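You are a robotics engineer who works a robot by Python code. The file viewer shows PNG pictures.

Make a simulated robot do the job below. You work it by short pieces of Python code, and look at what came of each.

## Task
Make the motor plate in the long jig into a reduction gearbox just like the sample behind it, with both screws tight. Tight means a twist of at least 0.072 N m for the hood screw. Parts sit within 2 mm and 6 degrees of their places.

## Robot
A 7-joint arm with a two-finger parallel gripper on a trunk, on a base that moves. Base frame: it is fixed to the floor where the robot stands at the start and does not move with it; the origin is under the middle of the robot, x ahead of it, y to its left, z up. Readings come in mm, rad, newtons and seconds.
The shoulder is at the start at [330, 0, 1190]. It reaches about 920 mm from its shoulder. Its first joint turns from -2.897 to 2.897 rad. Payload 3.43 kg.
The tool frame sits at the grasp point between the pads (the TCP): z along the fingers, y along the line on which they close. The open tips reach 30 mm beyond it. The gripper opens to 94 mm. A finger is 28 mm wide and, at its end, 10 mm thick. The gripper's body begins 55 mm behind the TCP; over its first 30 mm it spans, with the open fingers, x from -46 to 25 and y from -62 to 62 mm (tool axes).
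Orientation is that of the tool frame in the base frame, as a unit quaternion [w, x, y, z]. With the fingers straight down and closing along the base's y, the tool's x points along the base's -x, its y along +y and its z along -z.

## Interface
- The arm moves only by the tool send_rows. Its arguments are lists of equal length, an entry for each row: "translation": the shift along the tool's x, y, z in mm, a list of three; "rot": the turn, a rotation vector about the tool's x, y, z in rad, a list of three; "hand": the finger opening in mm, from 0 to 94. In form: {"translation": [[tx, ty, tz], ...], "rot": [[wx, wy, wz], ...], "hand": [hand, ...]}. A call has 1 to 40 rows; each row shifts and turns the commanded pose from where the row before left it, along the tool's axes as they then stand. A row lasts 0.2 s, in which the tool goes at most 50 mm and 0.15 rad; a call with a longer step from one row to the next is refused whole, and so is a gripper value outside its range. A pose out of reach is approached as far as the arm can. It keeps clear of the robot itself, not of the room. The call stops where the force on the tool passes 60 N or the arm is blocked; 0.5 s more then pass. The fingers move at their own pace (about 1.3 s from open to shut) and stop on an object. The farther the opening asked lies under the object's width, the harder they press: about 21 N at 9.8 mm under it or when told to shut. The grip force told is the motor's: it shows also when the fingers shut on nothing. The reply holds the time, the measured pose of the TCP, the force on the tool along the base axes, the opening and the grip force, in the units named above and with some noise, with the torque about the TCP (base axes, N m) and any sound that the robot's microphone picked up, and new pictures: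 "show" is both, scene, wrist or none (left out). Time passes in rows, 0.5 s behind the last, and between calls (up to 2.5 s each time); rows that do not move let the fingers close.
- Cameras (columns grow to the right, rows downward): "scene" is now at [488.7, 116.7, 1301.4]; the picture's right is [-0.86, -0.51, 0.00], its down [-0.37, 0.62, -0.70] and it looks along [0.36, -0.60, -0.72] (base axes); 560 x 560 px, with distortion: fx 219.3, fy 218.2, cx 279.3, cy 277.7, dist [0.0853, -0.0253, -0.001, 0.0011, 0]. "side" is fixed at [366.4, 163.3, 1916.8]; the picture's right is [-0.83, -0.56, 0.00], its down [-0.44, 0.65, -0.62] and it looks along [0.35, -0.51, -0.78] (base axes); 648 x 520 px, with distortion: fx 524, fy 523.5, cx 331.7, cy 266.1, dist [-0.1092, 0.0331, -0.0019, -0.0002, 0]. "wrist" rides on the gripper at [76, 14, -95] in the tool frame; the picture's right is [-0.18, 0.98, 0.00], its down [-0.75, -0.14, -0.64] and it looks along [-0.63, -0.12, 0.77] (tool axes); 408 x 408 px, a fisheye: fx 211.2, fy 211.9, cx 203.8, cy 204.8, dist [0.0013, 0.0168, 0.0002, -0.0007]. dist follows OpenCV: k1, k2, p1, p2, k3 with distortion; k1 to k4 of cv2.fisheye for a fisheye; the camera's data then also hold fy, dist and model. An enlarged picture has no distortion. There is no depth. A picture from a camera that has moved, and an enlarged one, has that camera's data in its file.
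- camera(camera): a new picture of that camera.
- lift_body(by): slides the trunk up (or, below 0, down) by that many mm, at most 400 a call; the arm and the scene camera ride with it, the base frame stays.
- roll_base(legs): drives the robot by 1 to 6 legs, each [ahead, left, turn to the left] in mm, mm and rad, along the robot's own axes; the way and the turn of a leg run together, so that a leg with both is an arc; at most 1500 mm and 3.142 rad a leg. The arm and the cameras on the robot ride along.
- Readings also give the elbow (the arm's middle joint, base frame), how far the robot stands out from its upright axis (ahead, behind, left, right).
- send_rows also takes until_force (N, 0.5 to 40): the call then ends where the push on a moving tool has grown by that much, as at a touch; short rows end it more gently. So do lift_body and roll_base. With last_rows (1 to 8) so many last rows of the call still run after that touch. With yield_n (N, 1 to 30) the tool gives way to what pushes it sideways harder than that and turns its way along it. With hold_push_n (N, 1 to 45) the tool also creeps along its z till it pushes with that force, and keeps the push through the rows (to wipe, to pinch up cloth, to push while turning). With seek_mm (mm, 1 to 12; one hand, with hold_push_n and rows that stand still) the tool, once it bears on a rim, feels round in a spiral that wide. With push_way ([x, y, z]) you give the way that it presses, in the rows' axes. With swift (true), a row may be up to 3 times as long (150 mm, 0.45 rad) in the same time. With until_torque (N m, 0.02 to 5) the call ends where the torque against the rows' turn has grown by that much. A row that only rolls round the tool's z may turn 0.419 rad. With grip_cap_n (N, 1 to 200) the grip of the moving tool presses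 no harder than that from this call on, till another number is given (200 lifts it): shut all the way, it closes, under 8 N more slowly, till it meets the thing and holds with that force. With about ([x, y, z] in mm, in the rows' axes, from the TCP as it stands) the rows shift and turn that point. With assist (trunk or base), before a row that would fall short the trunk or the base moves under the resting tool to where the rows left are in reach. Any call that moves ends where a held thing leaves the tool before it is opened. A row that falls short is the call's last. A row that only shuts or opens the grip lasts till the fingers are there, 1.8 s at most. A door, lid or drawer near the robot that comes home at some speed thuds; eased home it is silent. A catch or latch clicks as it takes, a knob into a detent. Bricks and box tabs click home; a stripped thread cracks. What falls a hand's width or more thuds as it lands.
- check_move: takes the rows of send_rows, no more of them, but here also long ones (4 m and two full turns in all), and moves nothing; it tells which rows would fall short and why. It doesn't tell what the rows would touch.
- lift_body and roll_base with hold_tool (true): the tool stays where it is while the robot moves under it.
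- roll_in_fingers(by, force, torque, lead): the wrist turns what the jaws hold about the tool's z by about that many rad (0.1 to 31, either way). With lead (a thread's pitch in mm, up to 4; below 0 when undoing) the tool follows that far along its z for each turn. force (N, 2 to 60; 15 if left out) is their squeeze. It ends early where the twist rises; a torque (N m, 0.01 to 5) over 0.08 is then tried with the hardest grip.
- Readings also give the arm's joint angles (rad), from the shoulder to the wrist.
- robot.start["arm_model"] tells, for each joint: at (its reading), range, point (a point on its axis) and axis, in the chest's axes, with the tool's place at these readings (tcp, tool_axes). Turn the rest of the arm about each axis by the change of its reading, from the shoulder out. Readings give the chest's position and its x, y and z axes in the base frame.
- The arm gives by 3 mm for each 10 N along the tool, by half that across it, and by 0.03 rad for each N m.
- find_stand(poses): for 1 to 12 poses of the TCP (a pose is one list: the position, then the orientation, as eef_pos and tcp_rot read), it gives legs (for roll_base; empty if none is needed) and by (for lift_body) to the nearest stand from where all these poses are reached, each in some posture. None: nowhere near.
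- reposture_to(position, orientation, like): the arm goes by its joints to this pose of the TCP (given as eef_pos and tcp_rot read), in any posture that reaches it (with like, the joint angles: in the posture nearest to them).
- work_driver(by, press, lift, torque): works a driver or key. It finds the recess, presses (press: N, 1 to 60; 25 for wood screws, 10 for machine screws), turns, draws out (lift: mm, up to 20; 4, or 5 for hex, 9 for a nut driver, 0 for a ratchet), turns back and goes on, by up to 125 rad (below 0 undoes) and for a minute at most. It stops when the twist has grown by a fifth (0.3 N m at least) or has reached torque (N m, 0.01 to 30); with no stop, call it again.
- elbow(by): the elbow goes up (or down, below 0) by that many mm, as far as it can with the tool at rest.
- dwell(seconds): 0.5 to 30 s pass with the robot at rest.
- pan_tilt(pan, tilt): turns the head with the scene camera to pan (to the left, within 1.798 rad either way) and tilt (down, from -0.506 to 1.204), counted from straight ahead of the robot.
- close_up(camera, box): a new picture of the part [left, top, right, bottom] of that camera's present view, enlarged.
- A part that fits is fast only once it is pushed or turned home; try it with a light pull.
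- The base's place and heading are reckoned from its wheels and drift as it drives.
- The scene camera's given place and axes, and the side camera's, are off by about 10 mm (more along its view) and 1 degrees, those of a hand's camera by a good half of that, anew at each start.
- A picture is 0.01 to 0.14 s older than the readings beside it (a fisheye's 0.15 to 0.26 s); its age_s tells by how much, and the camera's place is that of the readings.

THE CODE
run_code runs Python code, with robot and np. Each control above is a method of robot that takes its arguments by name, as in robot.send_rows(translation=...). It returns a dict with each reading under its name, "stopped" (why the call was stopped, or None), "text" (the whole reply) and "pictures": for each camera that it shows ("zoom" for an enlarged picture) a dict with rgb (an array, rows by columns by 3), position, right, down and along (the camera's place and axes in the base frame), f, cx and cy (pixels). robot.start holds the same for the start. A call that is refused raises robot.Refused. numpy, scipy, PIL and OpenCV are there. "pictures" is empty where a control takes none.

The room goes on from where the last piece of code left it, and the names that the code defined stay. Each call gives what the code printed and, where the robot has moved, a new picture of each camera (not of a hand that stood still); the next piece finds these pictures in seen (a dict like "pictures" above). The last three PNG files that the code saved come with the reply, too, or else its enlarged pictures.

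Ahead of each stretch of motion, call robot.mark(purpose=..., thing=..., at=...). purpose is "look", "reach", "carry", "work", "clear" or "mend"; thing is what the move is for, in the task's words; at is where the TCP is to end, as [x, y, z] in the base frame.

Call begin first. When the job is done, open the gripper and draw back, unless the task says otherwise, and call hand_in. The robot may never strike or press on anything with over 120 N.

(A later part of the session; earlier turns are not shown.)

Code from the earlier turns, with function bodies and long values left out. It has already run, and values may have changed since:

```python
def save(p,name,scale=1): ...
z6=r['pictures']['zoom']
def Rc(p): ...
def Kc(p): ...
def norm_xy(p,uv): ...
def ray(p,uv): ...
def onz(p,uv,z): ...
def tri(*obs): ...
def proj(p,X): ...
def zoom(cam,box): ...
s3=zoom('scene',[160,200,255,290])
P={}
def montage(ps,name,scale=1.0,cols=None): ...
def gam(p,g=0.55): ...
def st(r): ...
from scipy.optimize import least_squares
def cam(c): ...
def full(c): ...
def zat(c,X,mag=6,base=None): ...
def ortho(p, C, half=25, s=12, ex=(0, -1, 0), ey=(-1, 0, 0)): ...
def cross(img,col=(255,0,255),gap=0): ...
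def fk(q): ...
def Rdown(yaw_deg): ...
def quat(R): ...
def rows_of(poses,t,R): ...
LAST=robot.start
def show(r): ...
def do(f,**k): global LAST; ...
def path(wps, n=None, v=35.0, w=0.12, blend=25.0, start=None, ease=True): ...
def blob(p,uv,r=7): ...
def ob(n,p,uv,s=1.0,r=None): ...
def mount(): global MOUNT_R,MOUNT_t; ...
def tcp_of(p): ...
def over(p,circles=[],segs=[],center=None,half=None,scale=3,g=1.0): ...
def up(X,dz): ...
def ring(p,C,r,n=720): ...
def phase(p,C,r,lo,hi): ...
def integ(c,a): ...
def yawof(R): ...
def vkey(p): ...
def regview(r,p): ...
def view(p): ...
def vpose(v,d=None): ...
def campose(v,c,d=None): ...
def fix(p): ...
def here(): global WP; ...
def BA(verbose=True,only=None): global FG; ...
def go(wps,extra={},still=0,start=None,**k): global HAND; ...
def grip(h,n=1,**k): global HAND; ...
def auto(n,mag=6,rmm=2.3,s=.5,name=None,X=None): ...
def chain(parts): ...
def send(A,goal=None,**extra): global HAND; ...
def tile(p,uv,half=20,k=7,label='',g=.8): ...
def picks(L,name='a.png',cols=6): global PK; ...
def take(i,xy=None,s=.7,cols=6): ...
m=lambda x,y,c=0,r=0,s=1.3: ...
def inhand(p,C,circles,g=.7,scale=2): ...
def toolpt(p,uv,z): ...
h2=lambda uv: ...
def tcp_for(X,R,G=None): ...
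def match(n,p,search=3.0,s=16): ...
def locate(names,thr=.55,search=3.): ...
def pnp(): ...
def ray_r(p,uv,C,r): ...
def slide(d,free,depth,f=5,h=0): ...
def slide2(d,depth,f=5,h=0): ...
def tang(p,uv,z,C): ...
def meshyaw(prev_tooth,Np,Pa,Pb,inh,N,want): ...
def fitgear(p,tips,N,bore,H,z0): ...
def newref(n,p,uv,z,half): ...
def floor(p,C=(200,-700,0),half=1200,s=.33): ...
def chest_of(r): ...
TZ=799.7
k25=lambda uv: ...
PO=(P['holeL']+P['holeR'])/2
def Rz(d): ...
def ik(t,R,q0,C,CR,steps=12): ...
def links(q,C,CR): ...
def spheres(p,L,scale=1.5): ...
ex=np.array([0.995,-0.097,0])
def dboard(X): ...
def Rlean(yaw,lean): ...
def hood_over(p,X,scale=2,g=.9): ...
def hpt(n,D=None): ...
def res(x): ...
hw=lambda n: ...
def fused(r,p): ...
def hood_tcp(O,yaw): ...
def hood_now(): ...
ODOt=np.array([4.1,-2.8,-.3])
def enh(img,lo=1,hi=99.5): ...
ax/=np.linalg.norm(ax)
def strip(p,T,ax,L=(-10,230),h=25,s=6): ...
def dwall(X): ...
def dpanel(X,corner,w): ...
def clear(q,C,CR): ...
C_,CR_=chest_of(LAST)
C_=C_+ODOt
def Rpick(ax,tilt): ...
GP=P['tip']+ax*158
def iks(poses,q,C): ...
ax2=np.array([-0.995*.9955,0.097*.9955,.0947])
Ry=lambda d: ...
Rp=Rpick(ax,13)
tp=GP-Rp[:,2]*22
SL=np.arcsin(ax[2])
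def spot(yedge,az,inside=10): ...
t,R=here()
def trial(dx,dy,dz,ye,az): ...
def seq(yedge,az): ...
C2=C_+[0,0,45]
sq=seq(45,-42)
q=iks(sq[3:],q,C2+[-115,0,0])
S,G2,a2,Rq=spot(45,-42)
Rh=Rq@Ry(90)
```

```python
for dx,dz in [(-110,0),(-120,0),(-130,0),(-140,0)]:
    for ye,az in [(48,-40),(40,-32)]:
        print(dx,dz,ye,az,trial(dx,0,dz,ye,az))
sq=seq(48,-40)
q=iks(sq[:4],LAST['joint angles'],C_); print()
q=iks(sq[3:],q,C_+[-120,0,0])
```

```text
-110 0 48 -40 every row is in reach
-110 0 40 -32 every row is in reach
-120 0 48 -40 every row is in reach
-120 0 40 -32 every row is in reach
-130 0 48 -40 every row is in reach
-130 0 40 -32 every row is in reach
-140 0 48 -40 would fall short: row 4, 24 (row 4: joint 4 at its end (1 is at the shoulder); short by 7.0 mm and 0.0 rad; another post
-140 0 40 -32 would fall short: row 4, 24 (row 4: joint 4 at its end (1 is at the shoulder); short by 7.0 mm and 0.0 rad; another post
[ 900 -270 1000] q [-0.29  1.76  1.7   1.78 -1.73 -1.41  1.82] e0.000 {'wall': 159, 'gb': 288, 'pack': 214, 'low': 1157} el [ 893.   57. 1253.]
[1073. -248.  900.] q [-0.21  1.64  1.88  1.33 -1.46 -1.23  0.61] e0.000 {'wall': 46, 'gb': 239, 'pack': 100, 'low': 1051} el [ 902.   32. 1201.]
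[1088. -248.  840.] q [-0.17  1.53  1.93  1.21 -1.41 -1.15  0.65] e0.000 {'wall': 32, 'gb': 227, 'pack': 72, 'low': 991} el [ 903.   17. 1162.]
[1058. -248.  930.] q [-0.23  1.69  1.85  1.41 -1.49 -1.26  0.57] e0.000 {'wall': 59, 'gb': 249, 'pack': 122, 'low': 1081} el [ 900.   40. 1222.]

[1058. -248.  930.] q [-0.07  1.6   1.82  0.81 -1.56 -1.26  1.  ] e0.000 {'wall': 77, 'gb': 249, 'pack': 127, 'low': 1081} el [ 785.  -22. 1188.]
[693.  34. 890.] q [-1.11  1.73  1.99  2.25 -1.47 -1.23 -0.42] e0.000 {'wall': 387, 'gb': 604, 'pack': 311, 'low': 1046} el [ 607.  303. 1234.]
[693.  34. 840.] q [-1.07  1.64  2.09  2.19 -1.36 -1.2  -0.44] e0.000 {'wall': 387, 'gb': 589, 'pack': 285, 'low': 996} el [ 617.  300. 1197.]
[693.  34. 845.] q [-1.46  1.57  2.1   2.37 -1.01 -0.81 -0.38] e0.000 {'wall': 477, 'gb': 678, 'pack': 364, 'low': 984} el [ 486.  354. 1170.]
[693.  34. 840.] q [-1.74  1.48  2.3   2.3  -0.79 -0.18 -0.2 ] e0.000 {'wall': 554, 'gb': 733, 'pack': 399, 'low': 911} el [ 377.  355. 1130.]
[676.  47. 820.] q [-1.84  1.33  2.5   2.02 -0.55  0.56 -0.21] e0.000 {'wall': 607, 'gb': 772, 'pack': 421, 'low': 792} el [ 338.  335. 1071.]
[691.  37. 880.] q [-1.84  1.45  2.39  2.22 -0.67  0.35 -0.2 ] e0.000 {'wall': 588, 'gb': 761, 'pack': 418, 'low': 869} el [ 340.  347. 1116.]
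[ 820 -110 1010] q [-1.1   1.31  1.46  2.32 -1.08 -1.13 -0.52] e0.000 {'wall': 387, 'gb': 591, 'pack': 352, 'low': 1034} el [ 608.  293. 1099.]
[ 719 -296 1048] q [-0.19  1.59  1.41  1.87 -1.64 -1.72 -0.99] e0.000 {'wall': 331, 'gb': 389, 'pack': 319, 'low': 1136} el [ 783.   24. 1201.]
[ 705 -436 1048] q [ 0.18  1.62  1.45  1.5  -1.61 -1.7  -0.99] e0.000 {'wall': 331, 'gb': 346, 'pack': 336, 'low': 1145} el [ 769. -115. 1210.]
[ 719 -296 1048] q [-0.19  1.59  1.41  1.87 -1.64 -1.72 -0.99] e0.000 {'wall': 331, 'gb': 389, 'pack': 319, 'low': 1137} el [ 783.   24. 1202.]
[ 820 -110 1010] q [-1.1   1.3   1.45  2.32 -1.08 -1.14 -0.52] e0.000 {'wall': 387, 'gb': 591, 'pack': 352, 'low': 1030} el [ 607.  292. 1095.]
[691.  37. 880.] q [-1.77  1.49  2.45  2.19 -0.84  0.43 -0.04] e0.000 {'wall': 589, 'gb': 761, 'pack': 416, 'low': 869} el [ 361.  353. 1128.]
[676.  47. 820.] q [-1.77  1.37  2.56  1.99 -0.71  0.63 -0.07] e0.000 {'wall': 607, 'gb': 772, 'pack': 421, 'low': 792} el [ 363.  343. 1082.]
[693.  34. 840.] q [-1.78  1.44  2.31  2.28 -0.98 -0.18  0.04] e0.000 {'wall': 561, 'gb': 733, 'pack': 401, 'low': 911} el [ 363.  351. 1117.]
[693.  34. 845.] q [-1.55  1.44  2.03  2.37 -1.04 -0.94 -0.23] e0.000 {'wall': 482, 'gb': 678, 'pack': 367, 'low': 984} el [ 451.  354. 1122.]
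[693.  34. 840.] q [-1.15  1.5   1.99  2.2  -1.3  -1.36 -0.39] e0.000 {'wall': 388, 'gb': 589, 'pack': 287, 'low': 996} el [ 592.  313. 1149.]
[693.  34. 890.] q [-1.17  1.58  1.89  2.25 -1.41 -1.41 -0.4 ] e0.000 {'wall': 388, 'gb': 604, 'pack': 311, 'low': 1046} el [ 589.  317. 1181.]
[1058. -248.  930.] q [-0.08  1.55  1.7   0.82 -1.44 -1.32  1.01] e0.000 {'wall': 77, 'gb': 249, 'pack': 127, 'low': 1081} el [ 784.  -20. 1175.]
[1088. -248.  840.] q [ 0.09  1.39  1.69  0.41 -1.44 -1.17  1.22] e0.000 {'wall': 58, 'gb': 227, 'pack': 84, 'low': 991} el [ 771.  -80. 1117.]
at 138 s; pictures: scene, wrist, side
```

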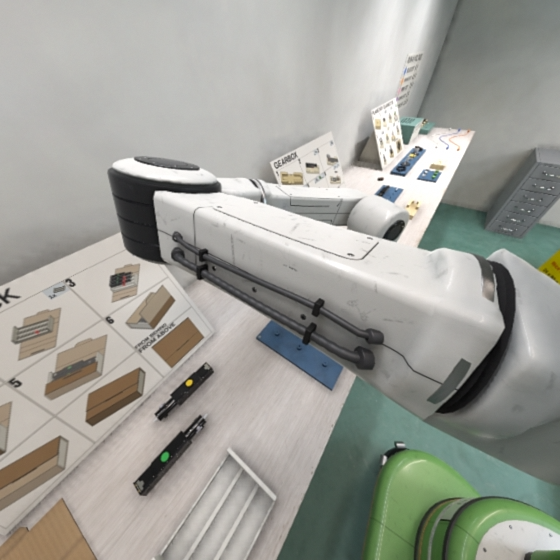

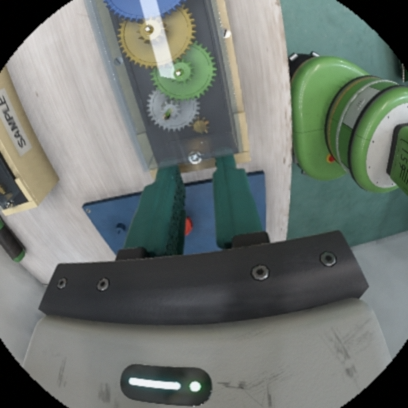

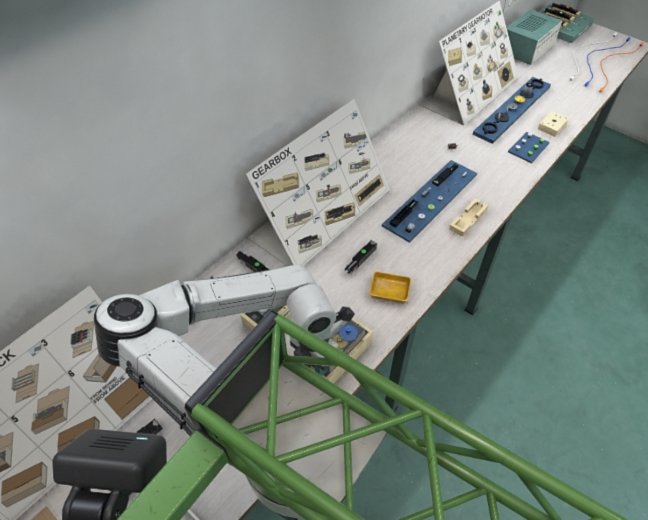

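```python
t,R=here(); pre=tp-Rp[:,2]*55
robot.mark(purpose='reach',thing='screwdriver',at=list(map(float,tp)))
A=chain([([(t+[0,1,6],R,24)],dict(n=1,ease=False)),([(t+[0,5,62],R,24),((890,-255,965),Rdown(-8),50),(pre,Rp,50)],dict(v=26,blend=22,w=.14))])
for k in A: A[k]+=[[0,0,0] if k!='hand' else 50]*2
ck=robot.check_move(**A)['text']; print(len(A['hand']),ck); assert 'every row' in ck
r=send(A,pre); print(clear(r['joint angles'],C_,CR_)[0],r['joint angles'])
t,R=here()
D1=zat('wrist',GP,2.2,WP)
def cyl(T,ax,prof=((0,1),(15,2.6),(101,2.6),(112,13.2),(147,16.2),(198,16.2),(206,5))):
    e1=np.cross(ax,[0,0,1.]) if abs(ax[2])<.9 else np.cross(ax,[1.,0,0]); e1/=np.linalg.norm(e1); e2=np.cross(ax,e1); a=np.linspace(0,2*np.pi,49)[:,None]
    return [T+ax*s+r*(np.cos(a)*e1+np.sin(a)*e2) for s,r in prof]
save(over(D1,segs=cyl(P['tip'],ax),scale=3,g=.8),'a.png')
```

```text
30 every row is in reach
t 144.6 pos [1070.9 -249.   894.6] yaw 78.4 z [ 239.   48. -970.] F [-0.2, -0.3, 0.2] T [0.02, -0.02, -0.01] open 49.5 grip 0.1 stopped None
    mean force [-0.16, -0.19, 0.1]
    joints allow a turn about the tool's z of [2.269, -3.665]
   fused [1074.47 -250.76  894.73] yaw 78.59 z [ 241.   48. -969.] [-0.04 -0.31  1.56]
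{'wall': 44, 'gb': 235, 'pack': 98, 'low': 1045} [-0.204, 1.614, 1.866, 1.319, -1.438, -1.237, 0.614]
at 145 s; pictures: scene, wrist, side, a.png
```

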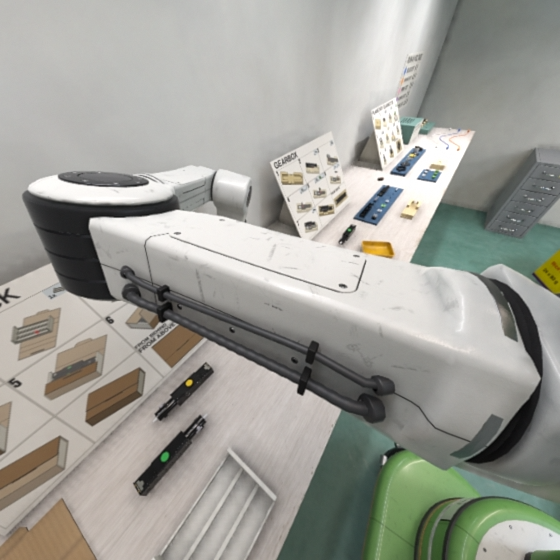

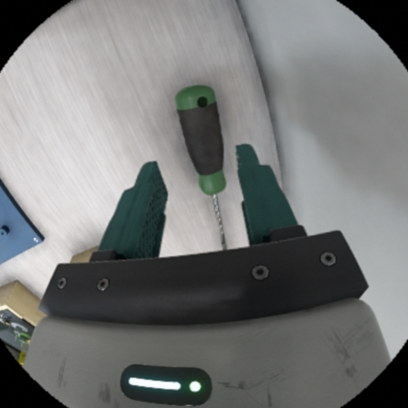

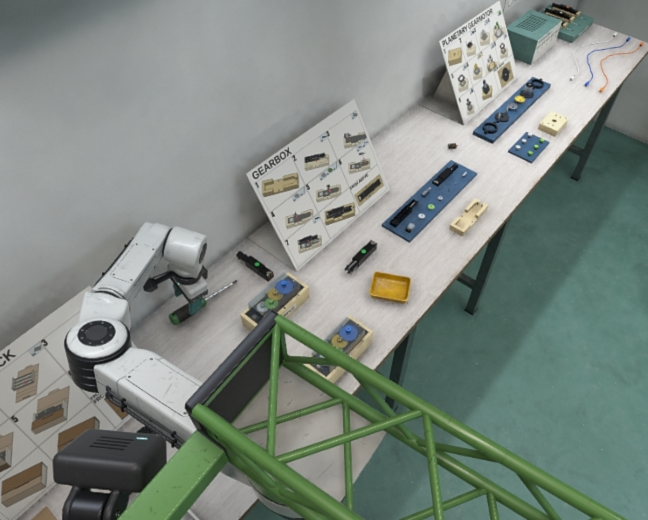

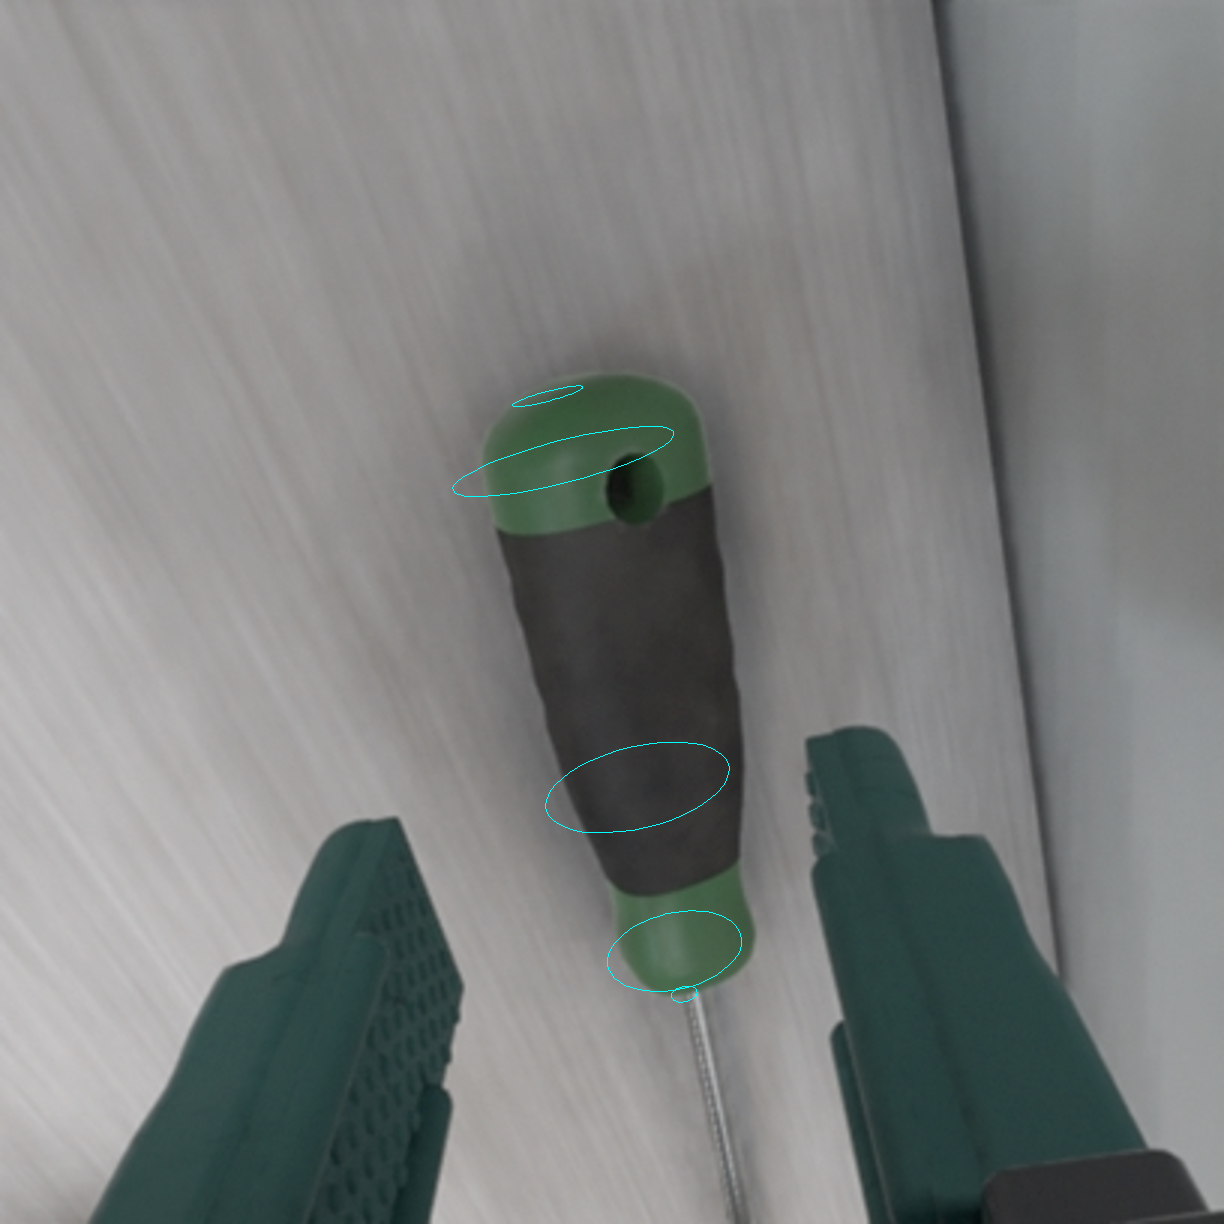

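```python
h3=lambda uv:(np.array(uv)+.5)/3-.5
def strip_uv(p,s_,off):
    q=fix(p); n=np.cross(ax,P['tip']-q['position']); n/=np.linalg.norm(n); return proj(q,P['tip']+s_*ax+off*n)[0]
LO=[(D1,h3(u)) for u in [(694,1000),(738,1220),(605,507),(676,873)]]+[(z6,strip_uv(z6,s_,o)) for s_,o in [(190,-.9),(112,-.85),(5,-.9)]]+[(s3,strip_uv(s3,s_,o)) for s_,o in [(190,1.7),(112,.7),(5,-.7)]]
def fitline(LO,T,a):
    e1=np.cross(a,[0,0,1.]); e1/=np.linalg.norm(e1); e2=np.cross(a,e1); rs=[ray(fix(p),uv) for p,uv in LO]
    def line(x): b=a+x[2]*e1+x[3]*e2; return T+x[0]*e1+x[1]*e2,b/np.linalg.norm(b)
    def res(x):
        T_,b=line(x); return [(T_-o)@np.cross(d,b)/np.linalg.norm(np.cross(d,b)) for o,d in rs]
    s=least_squares(res,np.zeros(4)); print(s.fun); return line(s.x)
DT,DA=fitline(LO,P['tip'],ax); print(DT,DA*100,DT+DA*158,np.degrees(np.arcsin(DA[2])))
def s_of(p,uv,T,a):
    o,d=ray(fix(p),uv); return np.linalg.lstsq(np.c_[a,-d],o-T,rcond=None)[0][0]
print('butt s',s_of(D1,h3((582,376)),DT,DA),'wall',dwall(onz(fix(D1),h3((1000,500)),TZ)))
save(over(D1,segs=cyl(DT,DA),scale=2,g=.8),'a.png')
```

```text
[ 0.62  0.03  0.03 -0.47 -0.02 -0.11 -0.36 -0.    0.1   0.22]
[1061.73 -401.17  805.09] [22.58 97.27  5.42] [1097.41 -247.49  813.65] 3.1080814337222353
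butt s 206.7355102726077 wall -0.23075697793721714
at 145 s; pictures: a.png
```

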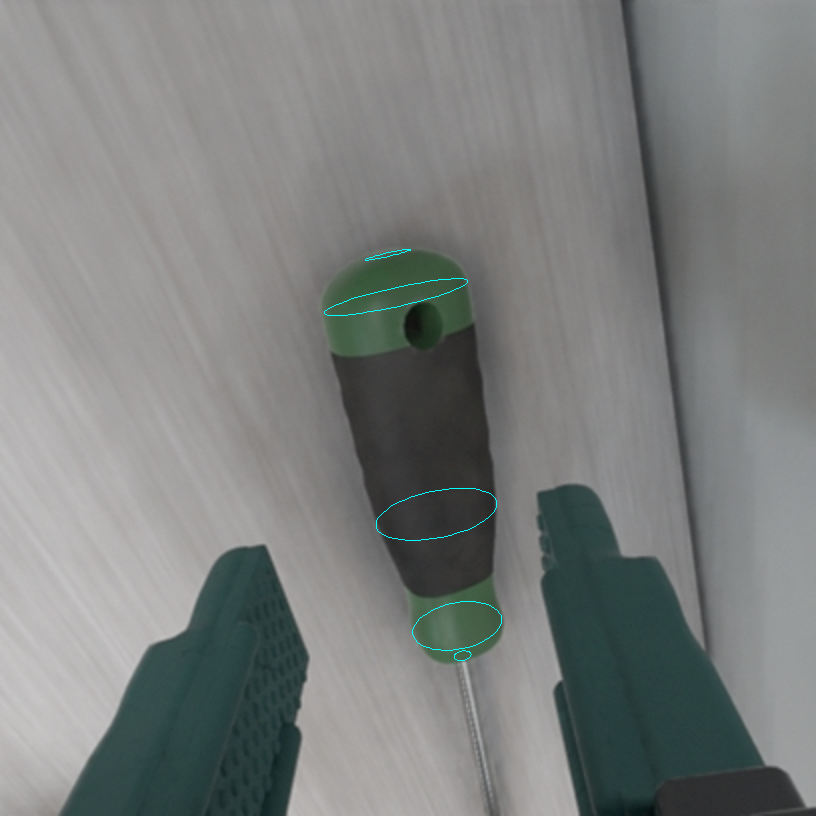

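```python
GP=np.array([1097.1,-247.5,815.3]); DA=np.array([.2258,.9727,.06]); DA/=np.linalg.norm(DA)
Rp=Rpick(DA,11); tp=GP-Rp[:,2]*23.5
print(clear(ik(tp,Rp,LAST['joint angles'],C_,CR_)[0],C_,CR_)[0])
r=go([(tp,Rp,46)],n=8,extra=dict(until_force=4))
t,R=here(); D2=zat('wrist',GP,2.0,WP); Ds=zat('side',GP-DA*50,6)
montage([over(D2,segs=cyl(GP-DA*158,DA),scale=2,g=.8),over(Ds,segs=cyl(GP-DA*158,DA),scale=1)],'a.png')
```

```text
{'wall': 22, 'gb': 233, 'pack': 58, 'low': 991}
t 147.5 pos [1087.9 -245.3  838.6] yaw 76.9 z [ 201.   12. -980.] F [-0.7, 0.5, -0.8] T [0.01, 0.01, -0.02] open 45.8 grip 0.0 stopped None
    joints allow a turn about the tool's z of [2.269, -3.84]
   fused [1091.45 -248.36  837.93] yaw 76.88 z [ 202.   13. -979.]  err to goal [-0.97 -0.52 -0.39]
at 148 s; pictures: scene, wrist, side, a.png
```

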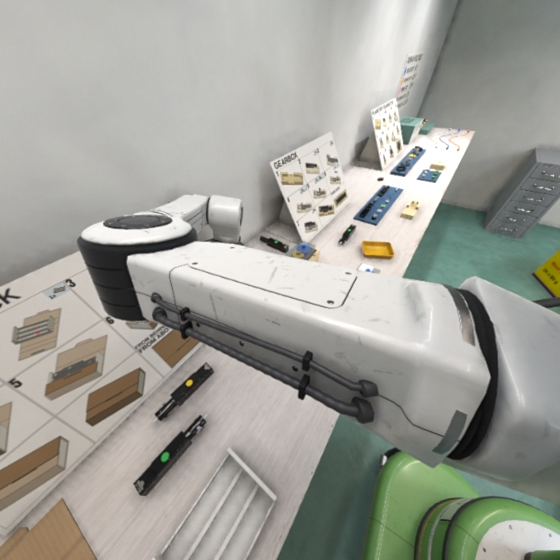

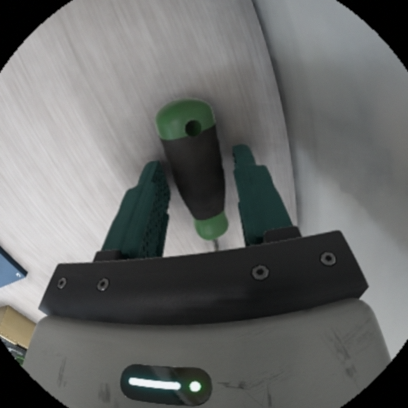

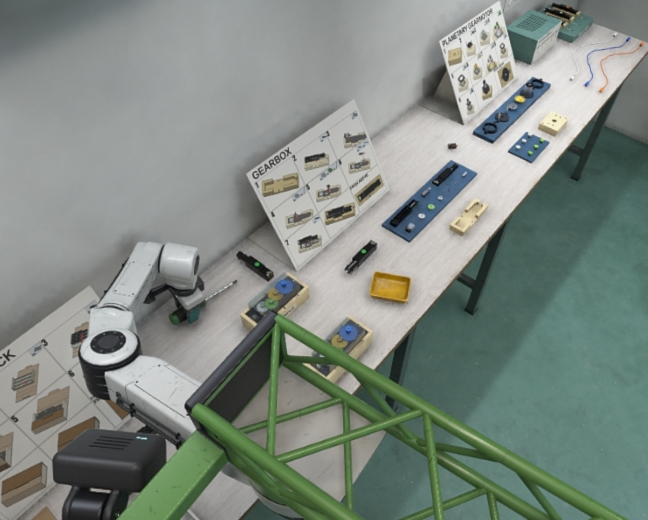

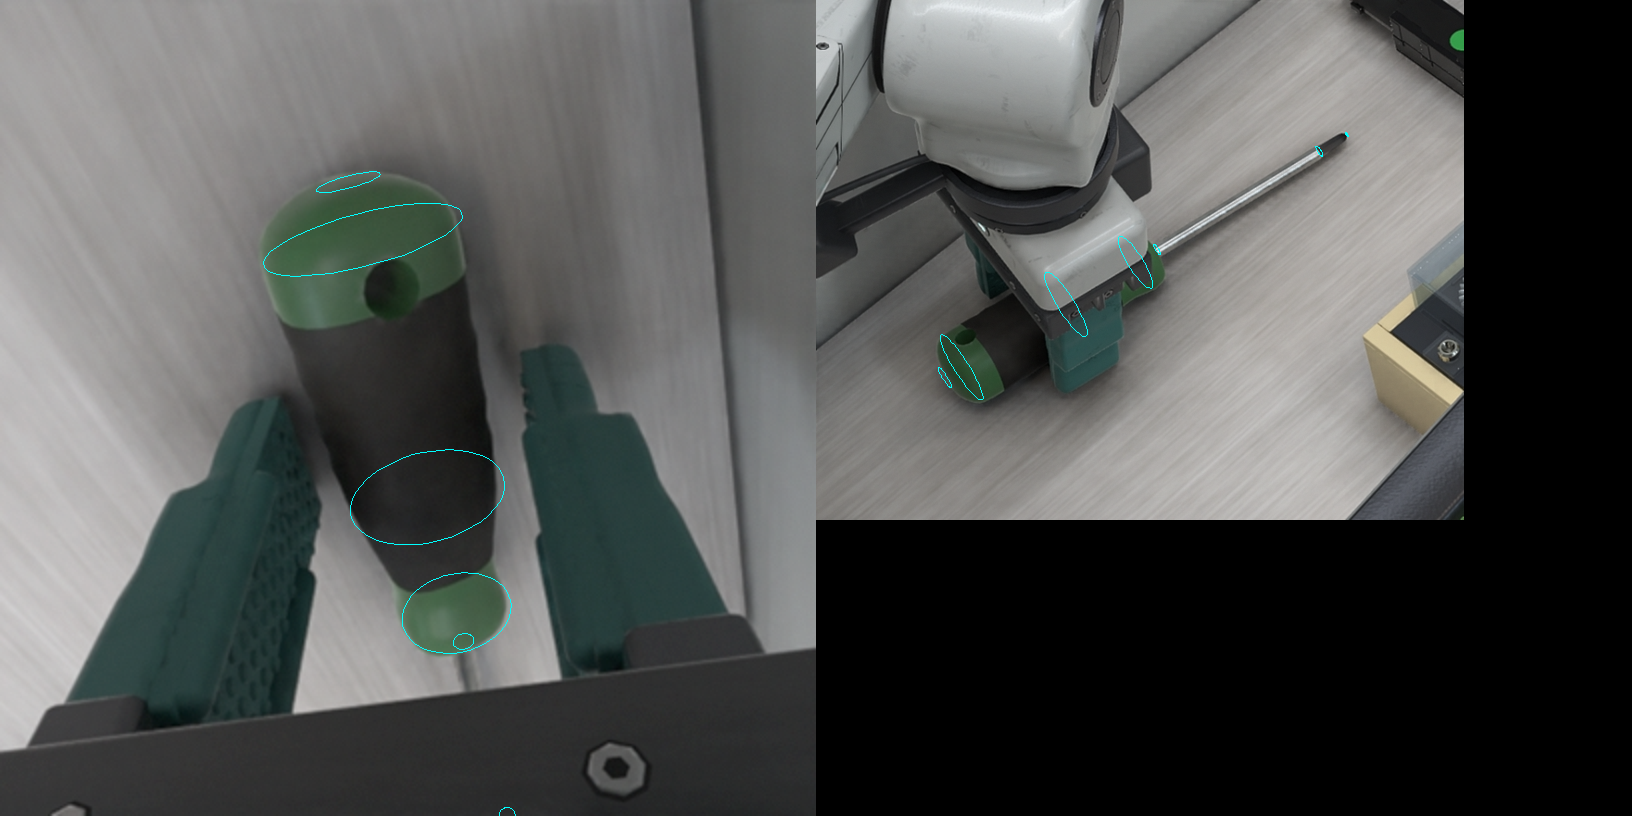

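```python
r=grip(18)
t,R=here(); PICK=(t,R); assert 27<r['opening']<36
D3=zat('wrist',t+R@[0,0,23],2.0,WP)
SL=np.arcsin(DA[2]); S,G2,a2,Rq=spot(48,-40); GT=R.T@(GP-t); GT[1]=0; print(GT); tq=G2-Rq@GT
robot.mark(purpose='carry',thing='screwdriver',at=list(map(float,tq)))
goal=tq+[125,0,55]
A=chain([([(t-R[:,2]*5,R,18)],dict(n=1,ease=False)),([(t+[-35,0,100],R,18),((930,-95,945),Rdown(112),18),(goal,Rq,18)],dict(v=28,blend=40))])
ck=robot.check_move(**A)['text']; print(len(A['hand']),ck); assert 'every row' in ck
r=send(A,goal)
assert r['stopped'] is None and r['opening']>27
r=do(robot.roll_base,legs=[[-125,0,0]]); print(r['robot x, y, heading'],r['joint angles'])
t,R=here(); print(t)
D4=zat('wrist',t+R@[0,0,23],2.0,WP)
montage([over(D3,segs=cyl(GP-DA*158,DA),scale=2,g=.8),over(D4,segs=cyl(t+R@(GT-[158,0,0]),R[:,0]),scale=2,g=.8)],'a.png')
```

```text
t 148.3 pos [1088.  -245.3  839.1] yaw 76.7 z [ 203.   13. -979.] F [0.5, 0.2, 0.0] T [0.03, -0.05, 0.01] open 33.5 grip 20.8 stopped None
    mean force [0.03, -0.12, 0.03]
    joints allow a turn about the tool's z of [2.269, -3.84]
[ 0.64  0.   24.33]
22 every row is in reach
t 153.8 pos [814.5  34.4 893.4] yaw 140.2 z [ -51.   40. -998.] F [-0.6, 0.3, -1.6] T [-0.01, 0.04, 0.01] open 33.3 grip 21.5 stopped None
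    joints allow a turn about the tool's z of [0.349, -2.793]
   fused [817.84  32.08 894.5 ] yaw 140.24 z [ -49.   41. -998.] [ 0.26 -1.42 -0.05]
t 155.2 pos [693.1  36.4 893.1] yaw 140.2 z [ -51.   40. -998.] F [0.0, 0.5, -0.3] T [0.03, -0.01, 0.01] open 33.3 grip 20.9 stopped None
[76.7, -10.6, 0.001] [-1.234, 1.414, 1.765, 2.255, -1.347, -1.583, -0.346]
[695.93  34.02 893.16]
at 155 s; pictures: scene, wrist, side, a.png
```

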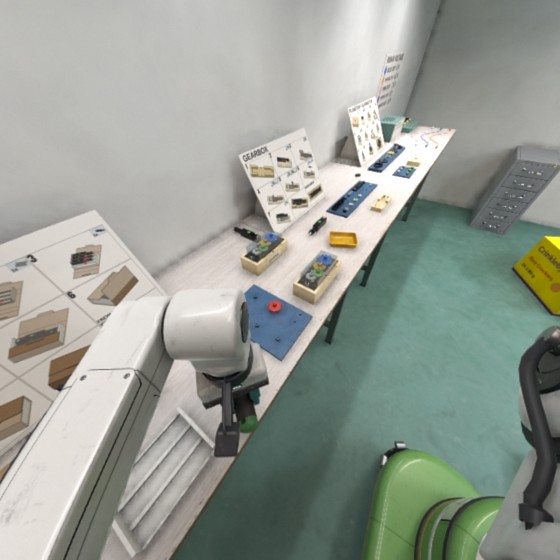

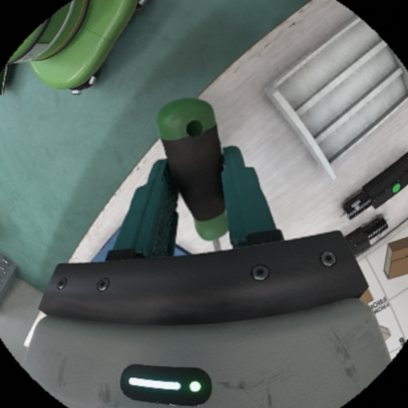

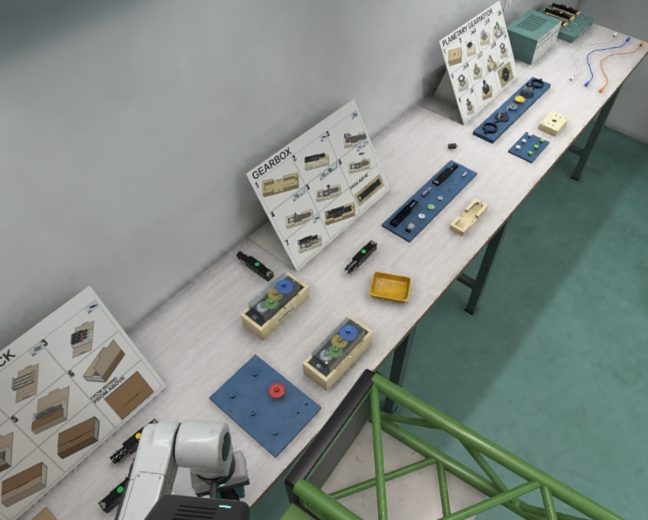

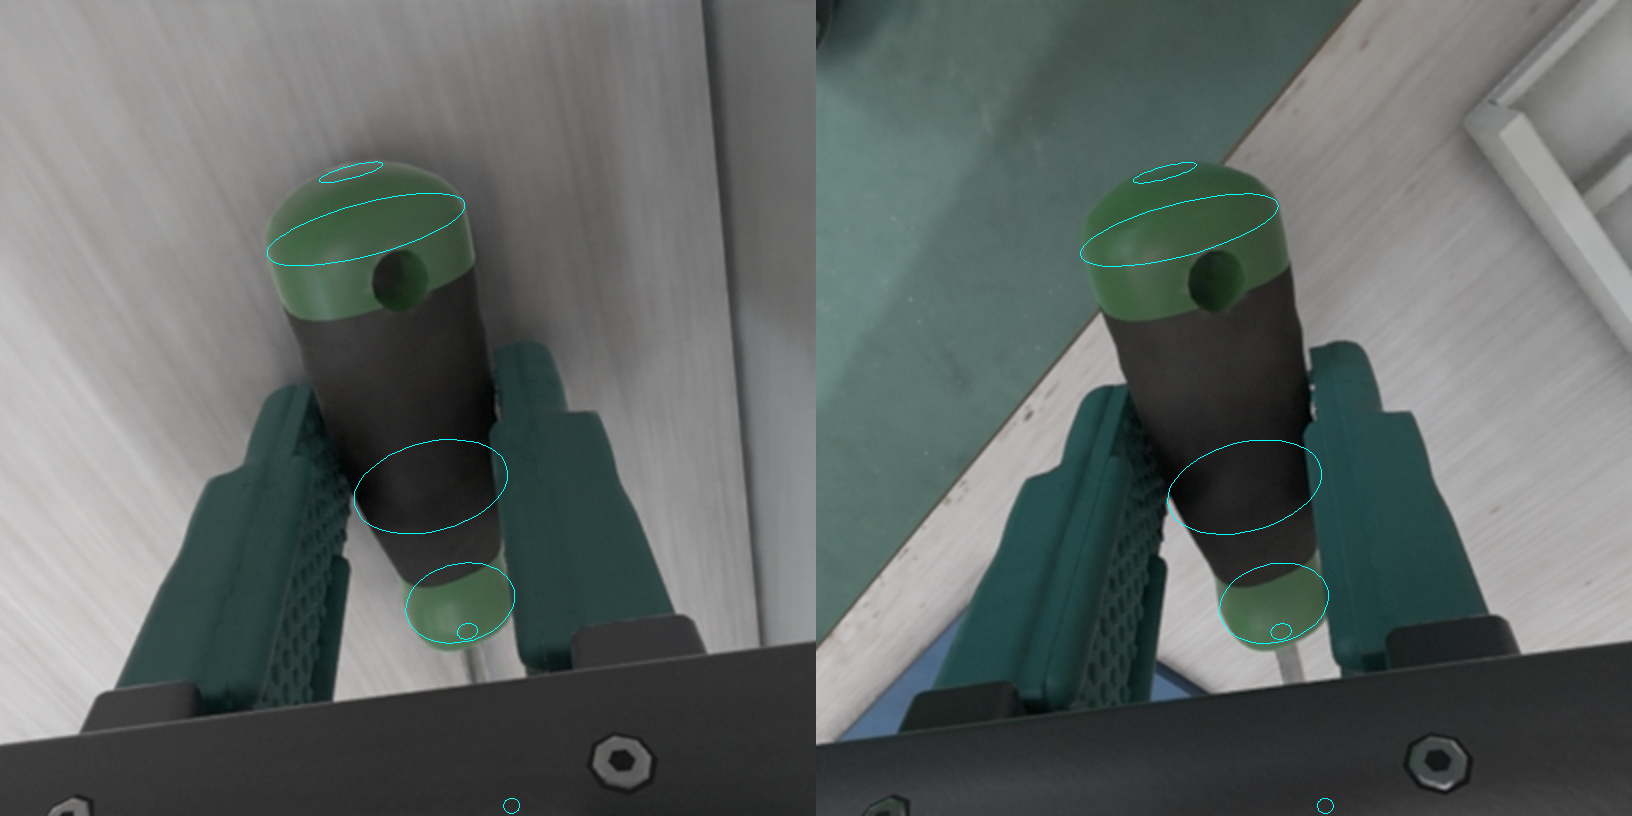

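```python
q4=fix(D4); edge=[onz(q4,h2(u),TZ) for u in [(545,0),(283,316),(0,654)]]
print(edge,[round((X-[652,-102,0])@ex,1) for X in edge]); print('tray',onz(q4,h2((648,124)),TZ),onz(q4,h2((815,340)),TZ),'mat',onz(q4,h2((392,694)),807.4),onz(q4,h2((0,742)),807.4))
def regrasp_poses(t,R,Gw,a2,n=14):
    # pitch by 90 degrees about the closing line, handle staying between the fingers
    S=Gw+a2*19; Rq=Rpick(a2,0); out=[]
    for k in range(1,n+1):
        u=k/n; u=u*u*(3-2*u)*.35+u*.65; R_=Rq@Ry(90*u); p=t+(S-t)*u**1.5
        low=-min((R_@[x,0,30])[2] for x in (-14,14)); zmin=TZ+low+8*(1-u**6)
        p[2]=max(p[2],zmin) if k<n else p[2]; out.append((p,R_))
    return out
t,R=here(); ps=[(tq,Rq)]+regrasp_poses(tq,Rq,G2,a2)
for p,R_ in ps[::2]:
    print(p,'body',[(round((p+R_@c)[2]-TZ),round((p+R_@c-[652,-102,0])@ex)) for c in ([25,57,-55],[98,38,-68],[14,34,30])])
T,W=rows_of(ps,t,R); print(robot.check_move(translation=T,rot=W,hand=[46]*len(T))['text'],max(np.linalg.norm(W,axis=1)))
C_,CR_=chest_of(LAST); C_=C_+ODOt; q=iks(ps[::7],LAST['joint angles'],C_)
scn=full('scene'); j1=zat('scene',up(PO,15),6,scn); j2=zat('side',up(PO,15),6); montage([j1,j2],'a.png',1.5)
```

```text
[array([670.7 , 107.43, 799.7 ]), array([662.35,  11.91, 799.7 ]), array([ 645.11, -176.21,  799.7 ])] [np.float64(-1.7), np.float64(-0.8), np.float64(0.3)]
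tray [706.04 106.12 799.7 ] [782.9 101.  799.7] mat [775.24 -87.22 807.4 ] [ 663.58 -220.35  807.4 ]
[692.57  33.49 839.55] body [(96, 42), (114, -29), (11, 33)]
[691.97  34.   839.12] body [(91, 33), (96, -39), (8, 37)]
[690.49  35.24 840.65] body [(84, 23), (72, -48), (8, 42)]
[688.24  37.13 840.36] body [(72, 12), (42, -54), (8, 46)]
[685.38  39.53 837.61] body [(55, 4), (8, -54), (8, 50)]
[682.2   42.2  832.21] body [(35, -2), (-25, -49), (7, 52)]
[679.08  44.82 824.42] body [(13, -4), (-55, -39), (4, 53)]
[676.44  47.03 816.44] body [(-5, -4), (-77, -29), (1, 53)]
every row is in reach 0.13143397836447093
[693.  33. 840.] q [-1.24  1.34  1.89  2.21 -1.22 -1.52 -0.32] e0.000 {'wall': 397, 'gb': 595, 'pack': 295, 'low': 996} el [ 557.  319. 1091.]
[687.  38. 839.] q [-1.89  1.26  2.12  2.33 -1.09 -0.7   0.19] e0.000 {'wall': 548, 'gb': 719, 'pack': 400, 'low': 940} el [ 330.  330. 1055.]
[676.  47. 816.] q [-1.72  1.36  2.57  1.96 -0.77  0.71 -0.02] e0.055 {'wall': 600, 'gb': 770, 'pack': 413, 'low': 785} el [ 376.  345. 1078.]
at 155 s; pictures: scene, wrist, side, a.png
```

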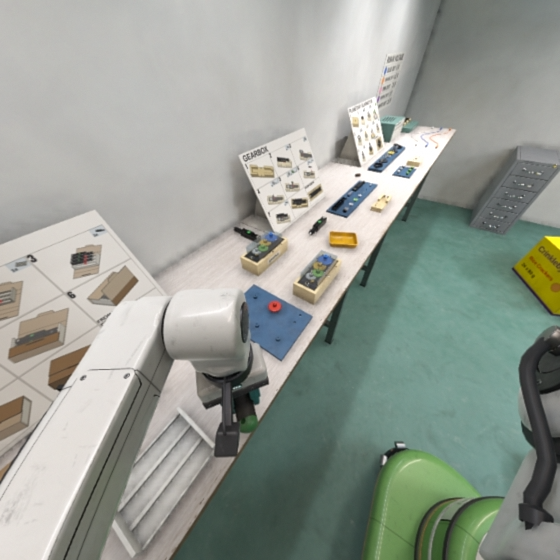

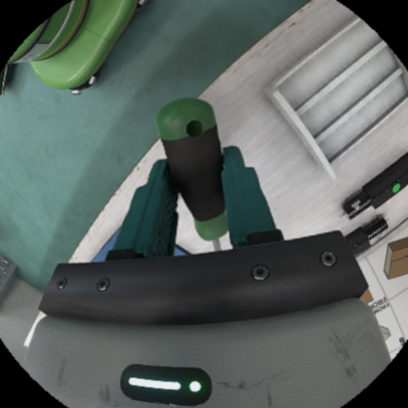

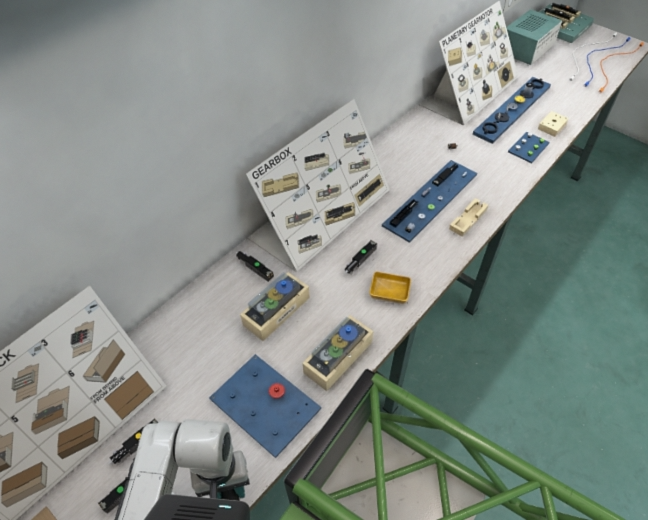

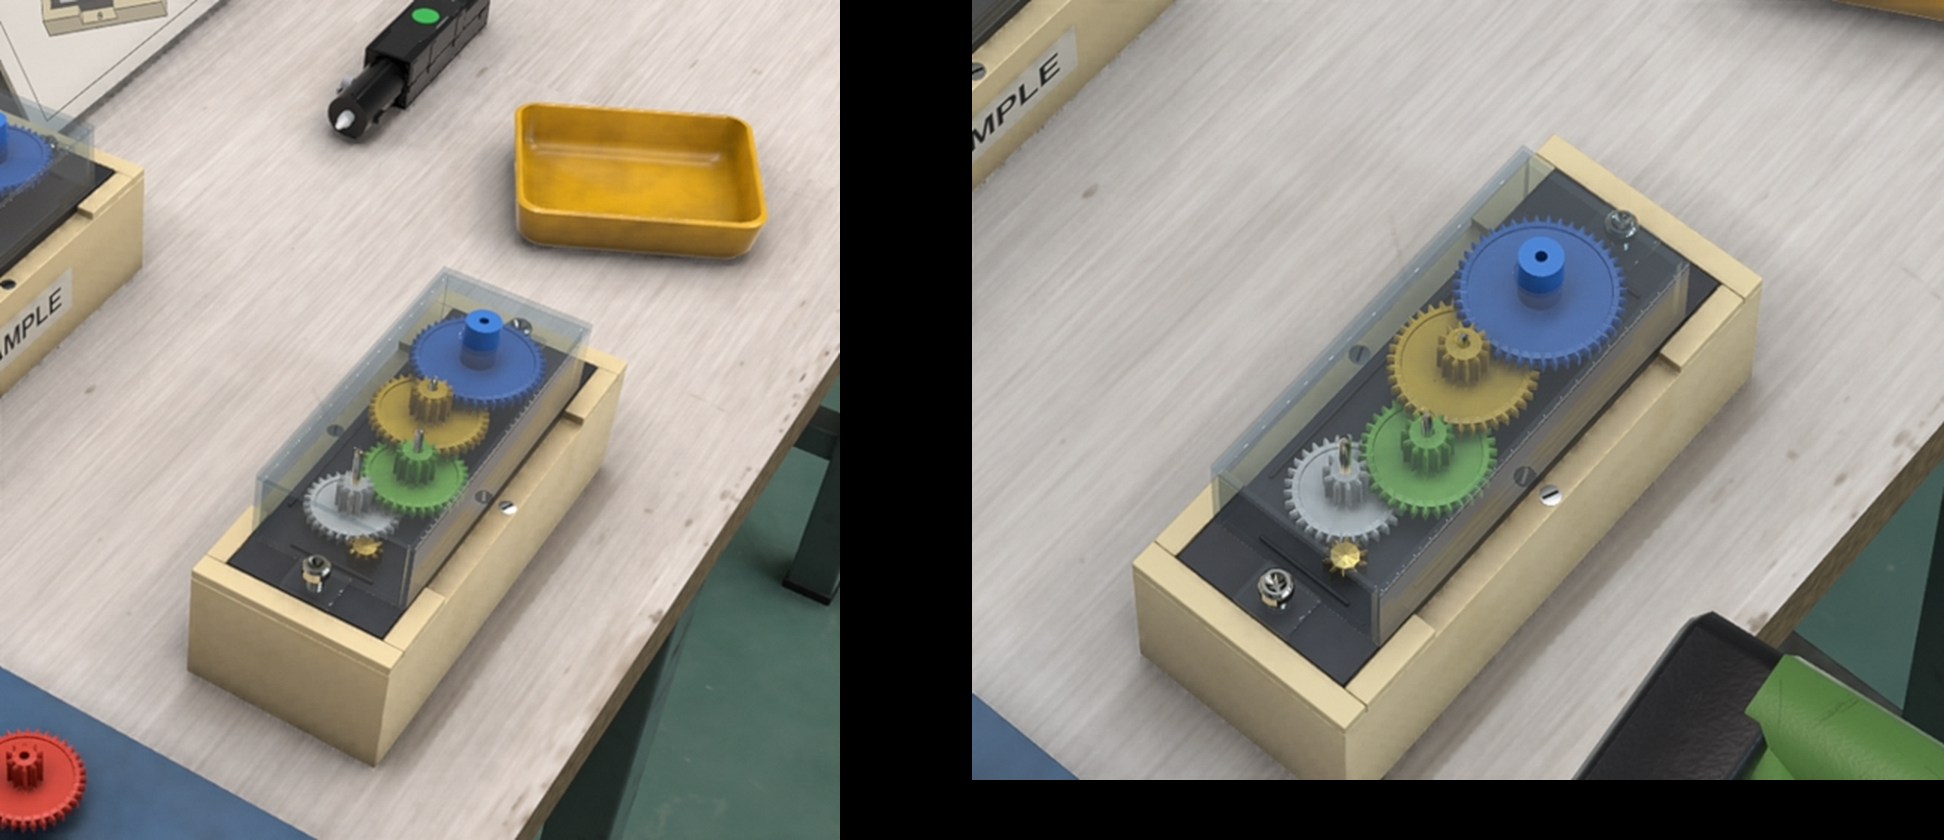

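```python
S,G2,a2,Rq=spot(48,-40,inside=4.5); tq=G2-Rq@GT
r=go([(up(tq,7),Rq,18)],v=14)
r=go([(up(tq,-6),Rq,18)],n=7,ease=False,extra=dict(until_force=3))
t,R=here(); print(t-tq); SET=(t,R)
D5=zat('wrist',t+R@[0,0,23],2.0,WP); scn=full('scene'); d5=zat('scene',G2,5,scn)
montage([over(D5,segs=cyl(t+R@(GT-[158,0,0]),R[:,0]),scale=2,g=.8),d5],'a.png')
```

```text
t 157.1 pos [683.1  37.6 847.3] yaw 139.9 z [ -46.   36. -998.] F [0.5, 0.8, -1.4] T [0.01, 0.04, 0.02] open 33.3 grip 21.4 stopped None
    joints allow a turn about the tool's z of [0.698, -2.967]
   fused [686.48  34.78 846.93] yaw 139.85 z [ -45.   35. -998.]  err to goal [-0.62  0.75  0.37]
t 158.6 pos [683.8  37.1 840.6] yaw 139.9 z [ -46.   36. -998.] F [-0.5, 0.4, -0.4] T [0.0, -0.02, 0.0] open 33.3 grip 20.9 stopped stopped in row 5: the force on the tool changed by as much as was asked; the commanded pose now lies on the row's line, as far along as the tool got
    joints allow a turn about the tool's z of [0.873, -2.967]
    stopped in row 5 the force on the tool changed by as much as was asked; the commanded pose now lies on the row's line, as far along as the tool got
   fused [687.05  34.01 841.02] yaw 139.86 z [ -45.   34. -998.]  err to goal [-0.05 -0.02  7.47]
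[-0.05 -0.02  1.47]
at 159 s; pictures: scene, wrist, side, a.png
```

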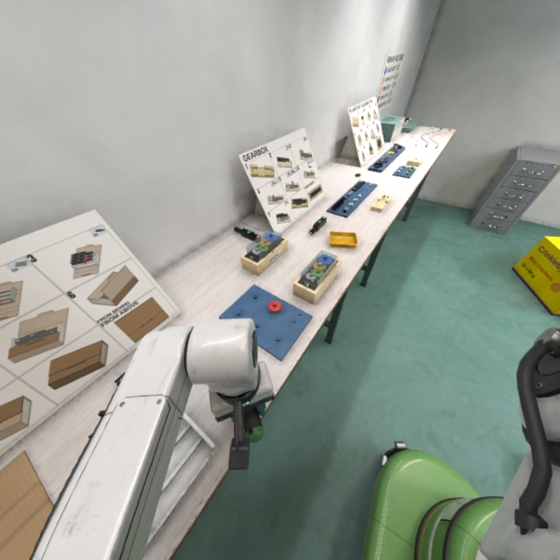

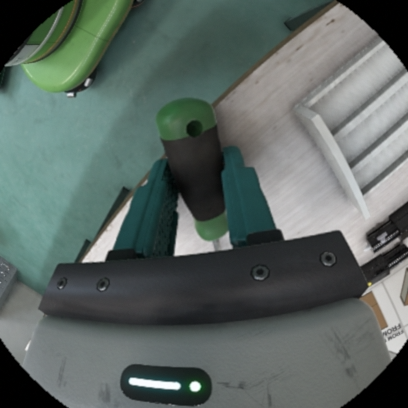

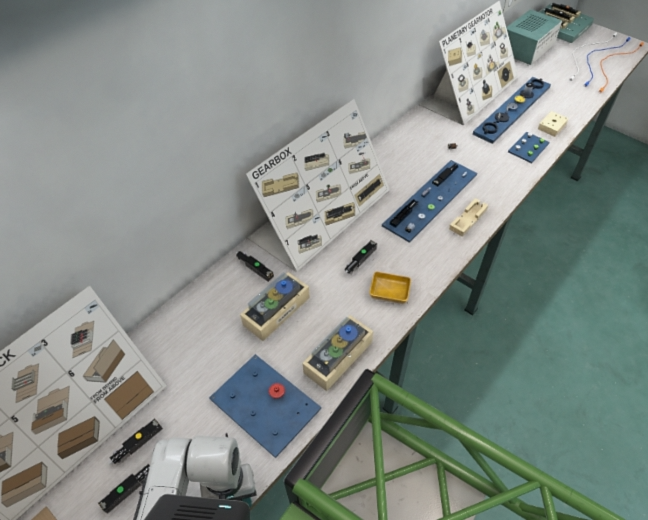

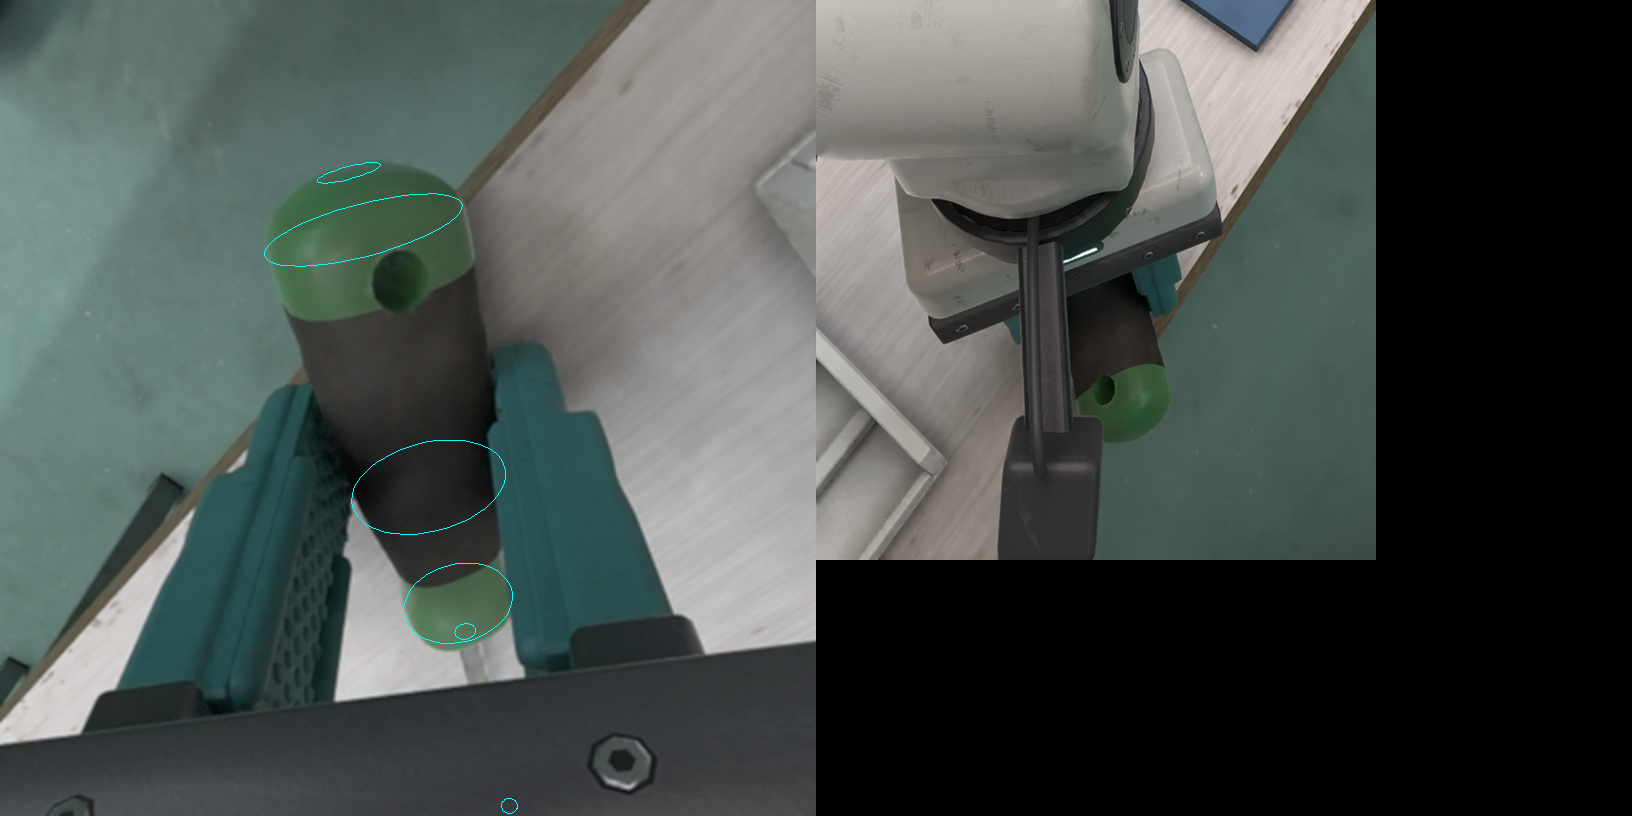

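```python
robot.mark(purpose='reach',thing='screwdriver',at=list(map(float,S)))
r=grip(45)
t,R=here(); print(t)
D6=zat('wrist',t+R@[0,0,23],2.0,WP); scn=full('scene'); d6=zat('scene',G2,5,scn); sd6=zat('side',G2-a2*120,6)
montage([over(D6,segs=cyl(t+R@(GT-[158,0,0]),R[:,0]),scale=2,g=.8),d6],'a.png'); save(sd6,'b.png')
```

```text
t 159.3 pos [684.1  37.  840.4] yaw 139.8 z [ -51.   42. -998.] F [0.9, 0.0, -0.1] T [-0.02, -0.01, 0.0] open 45.3 grip 0.1 stopped None
    mean force [0.15, 0.23, 0.04]
    joints allow a turn about the tool's z of [0.873, -2.967]
[687.64  33.94 840.58]
at 159 s; pictures: scene, wrist, side, a.png, b.png
```

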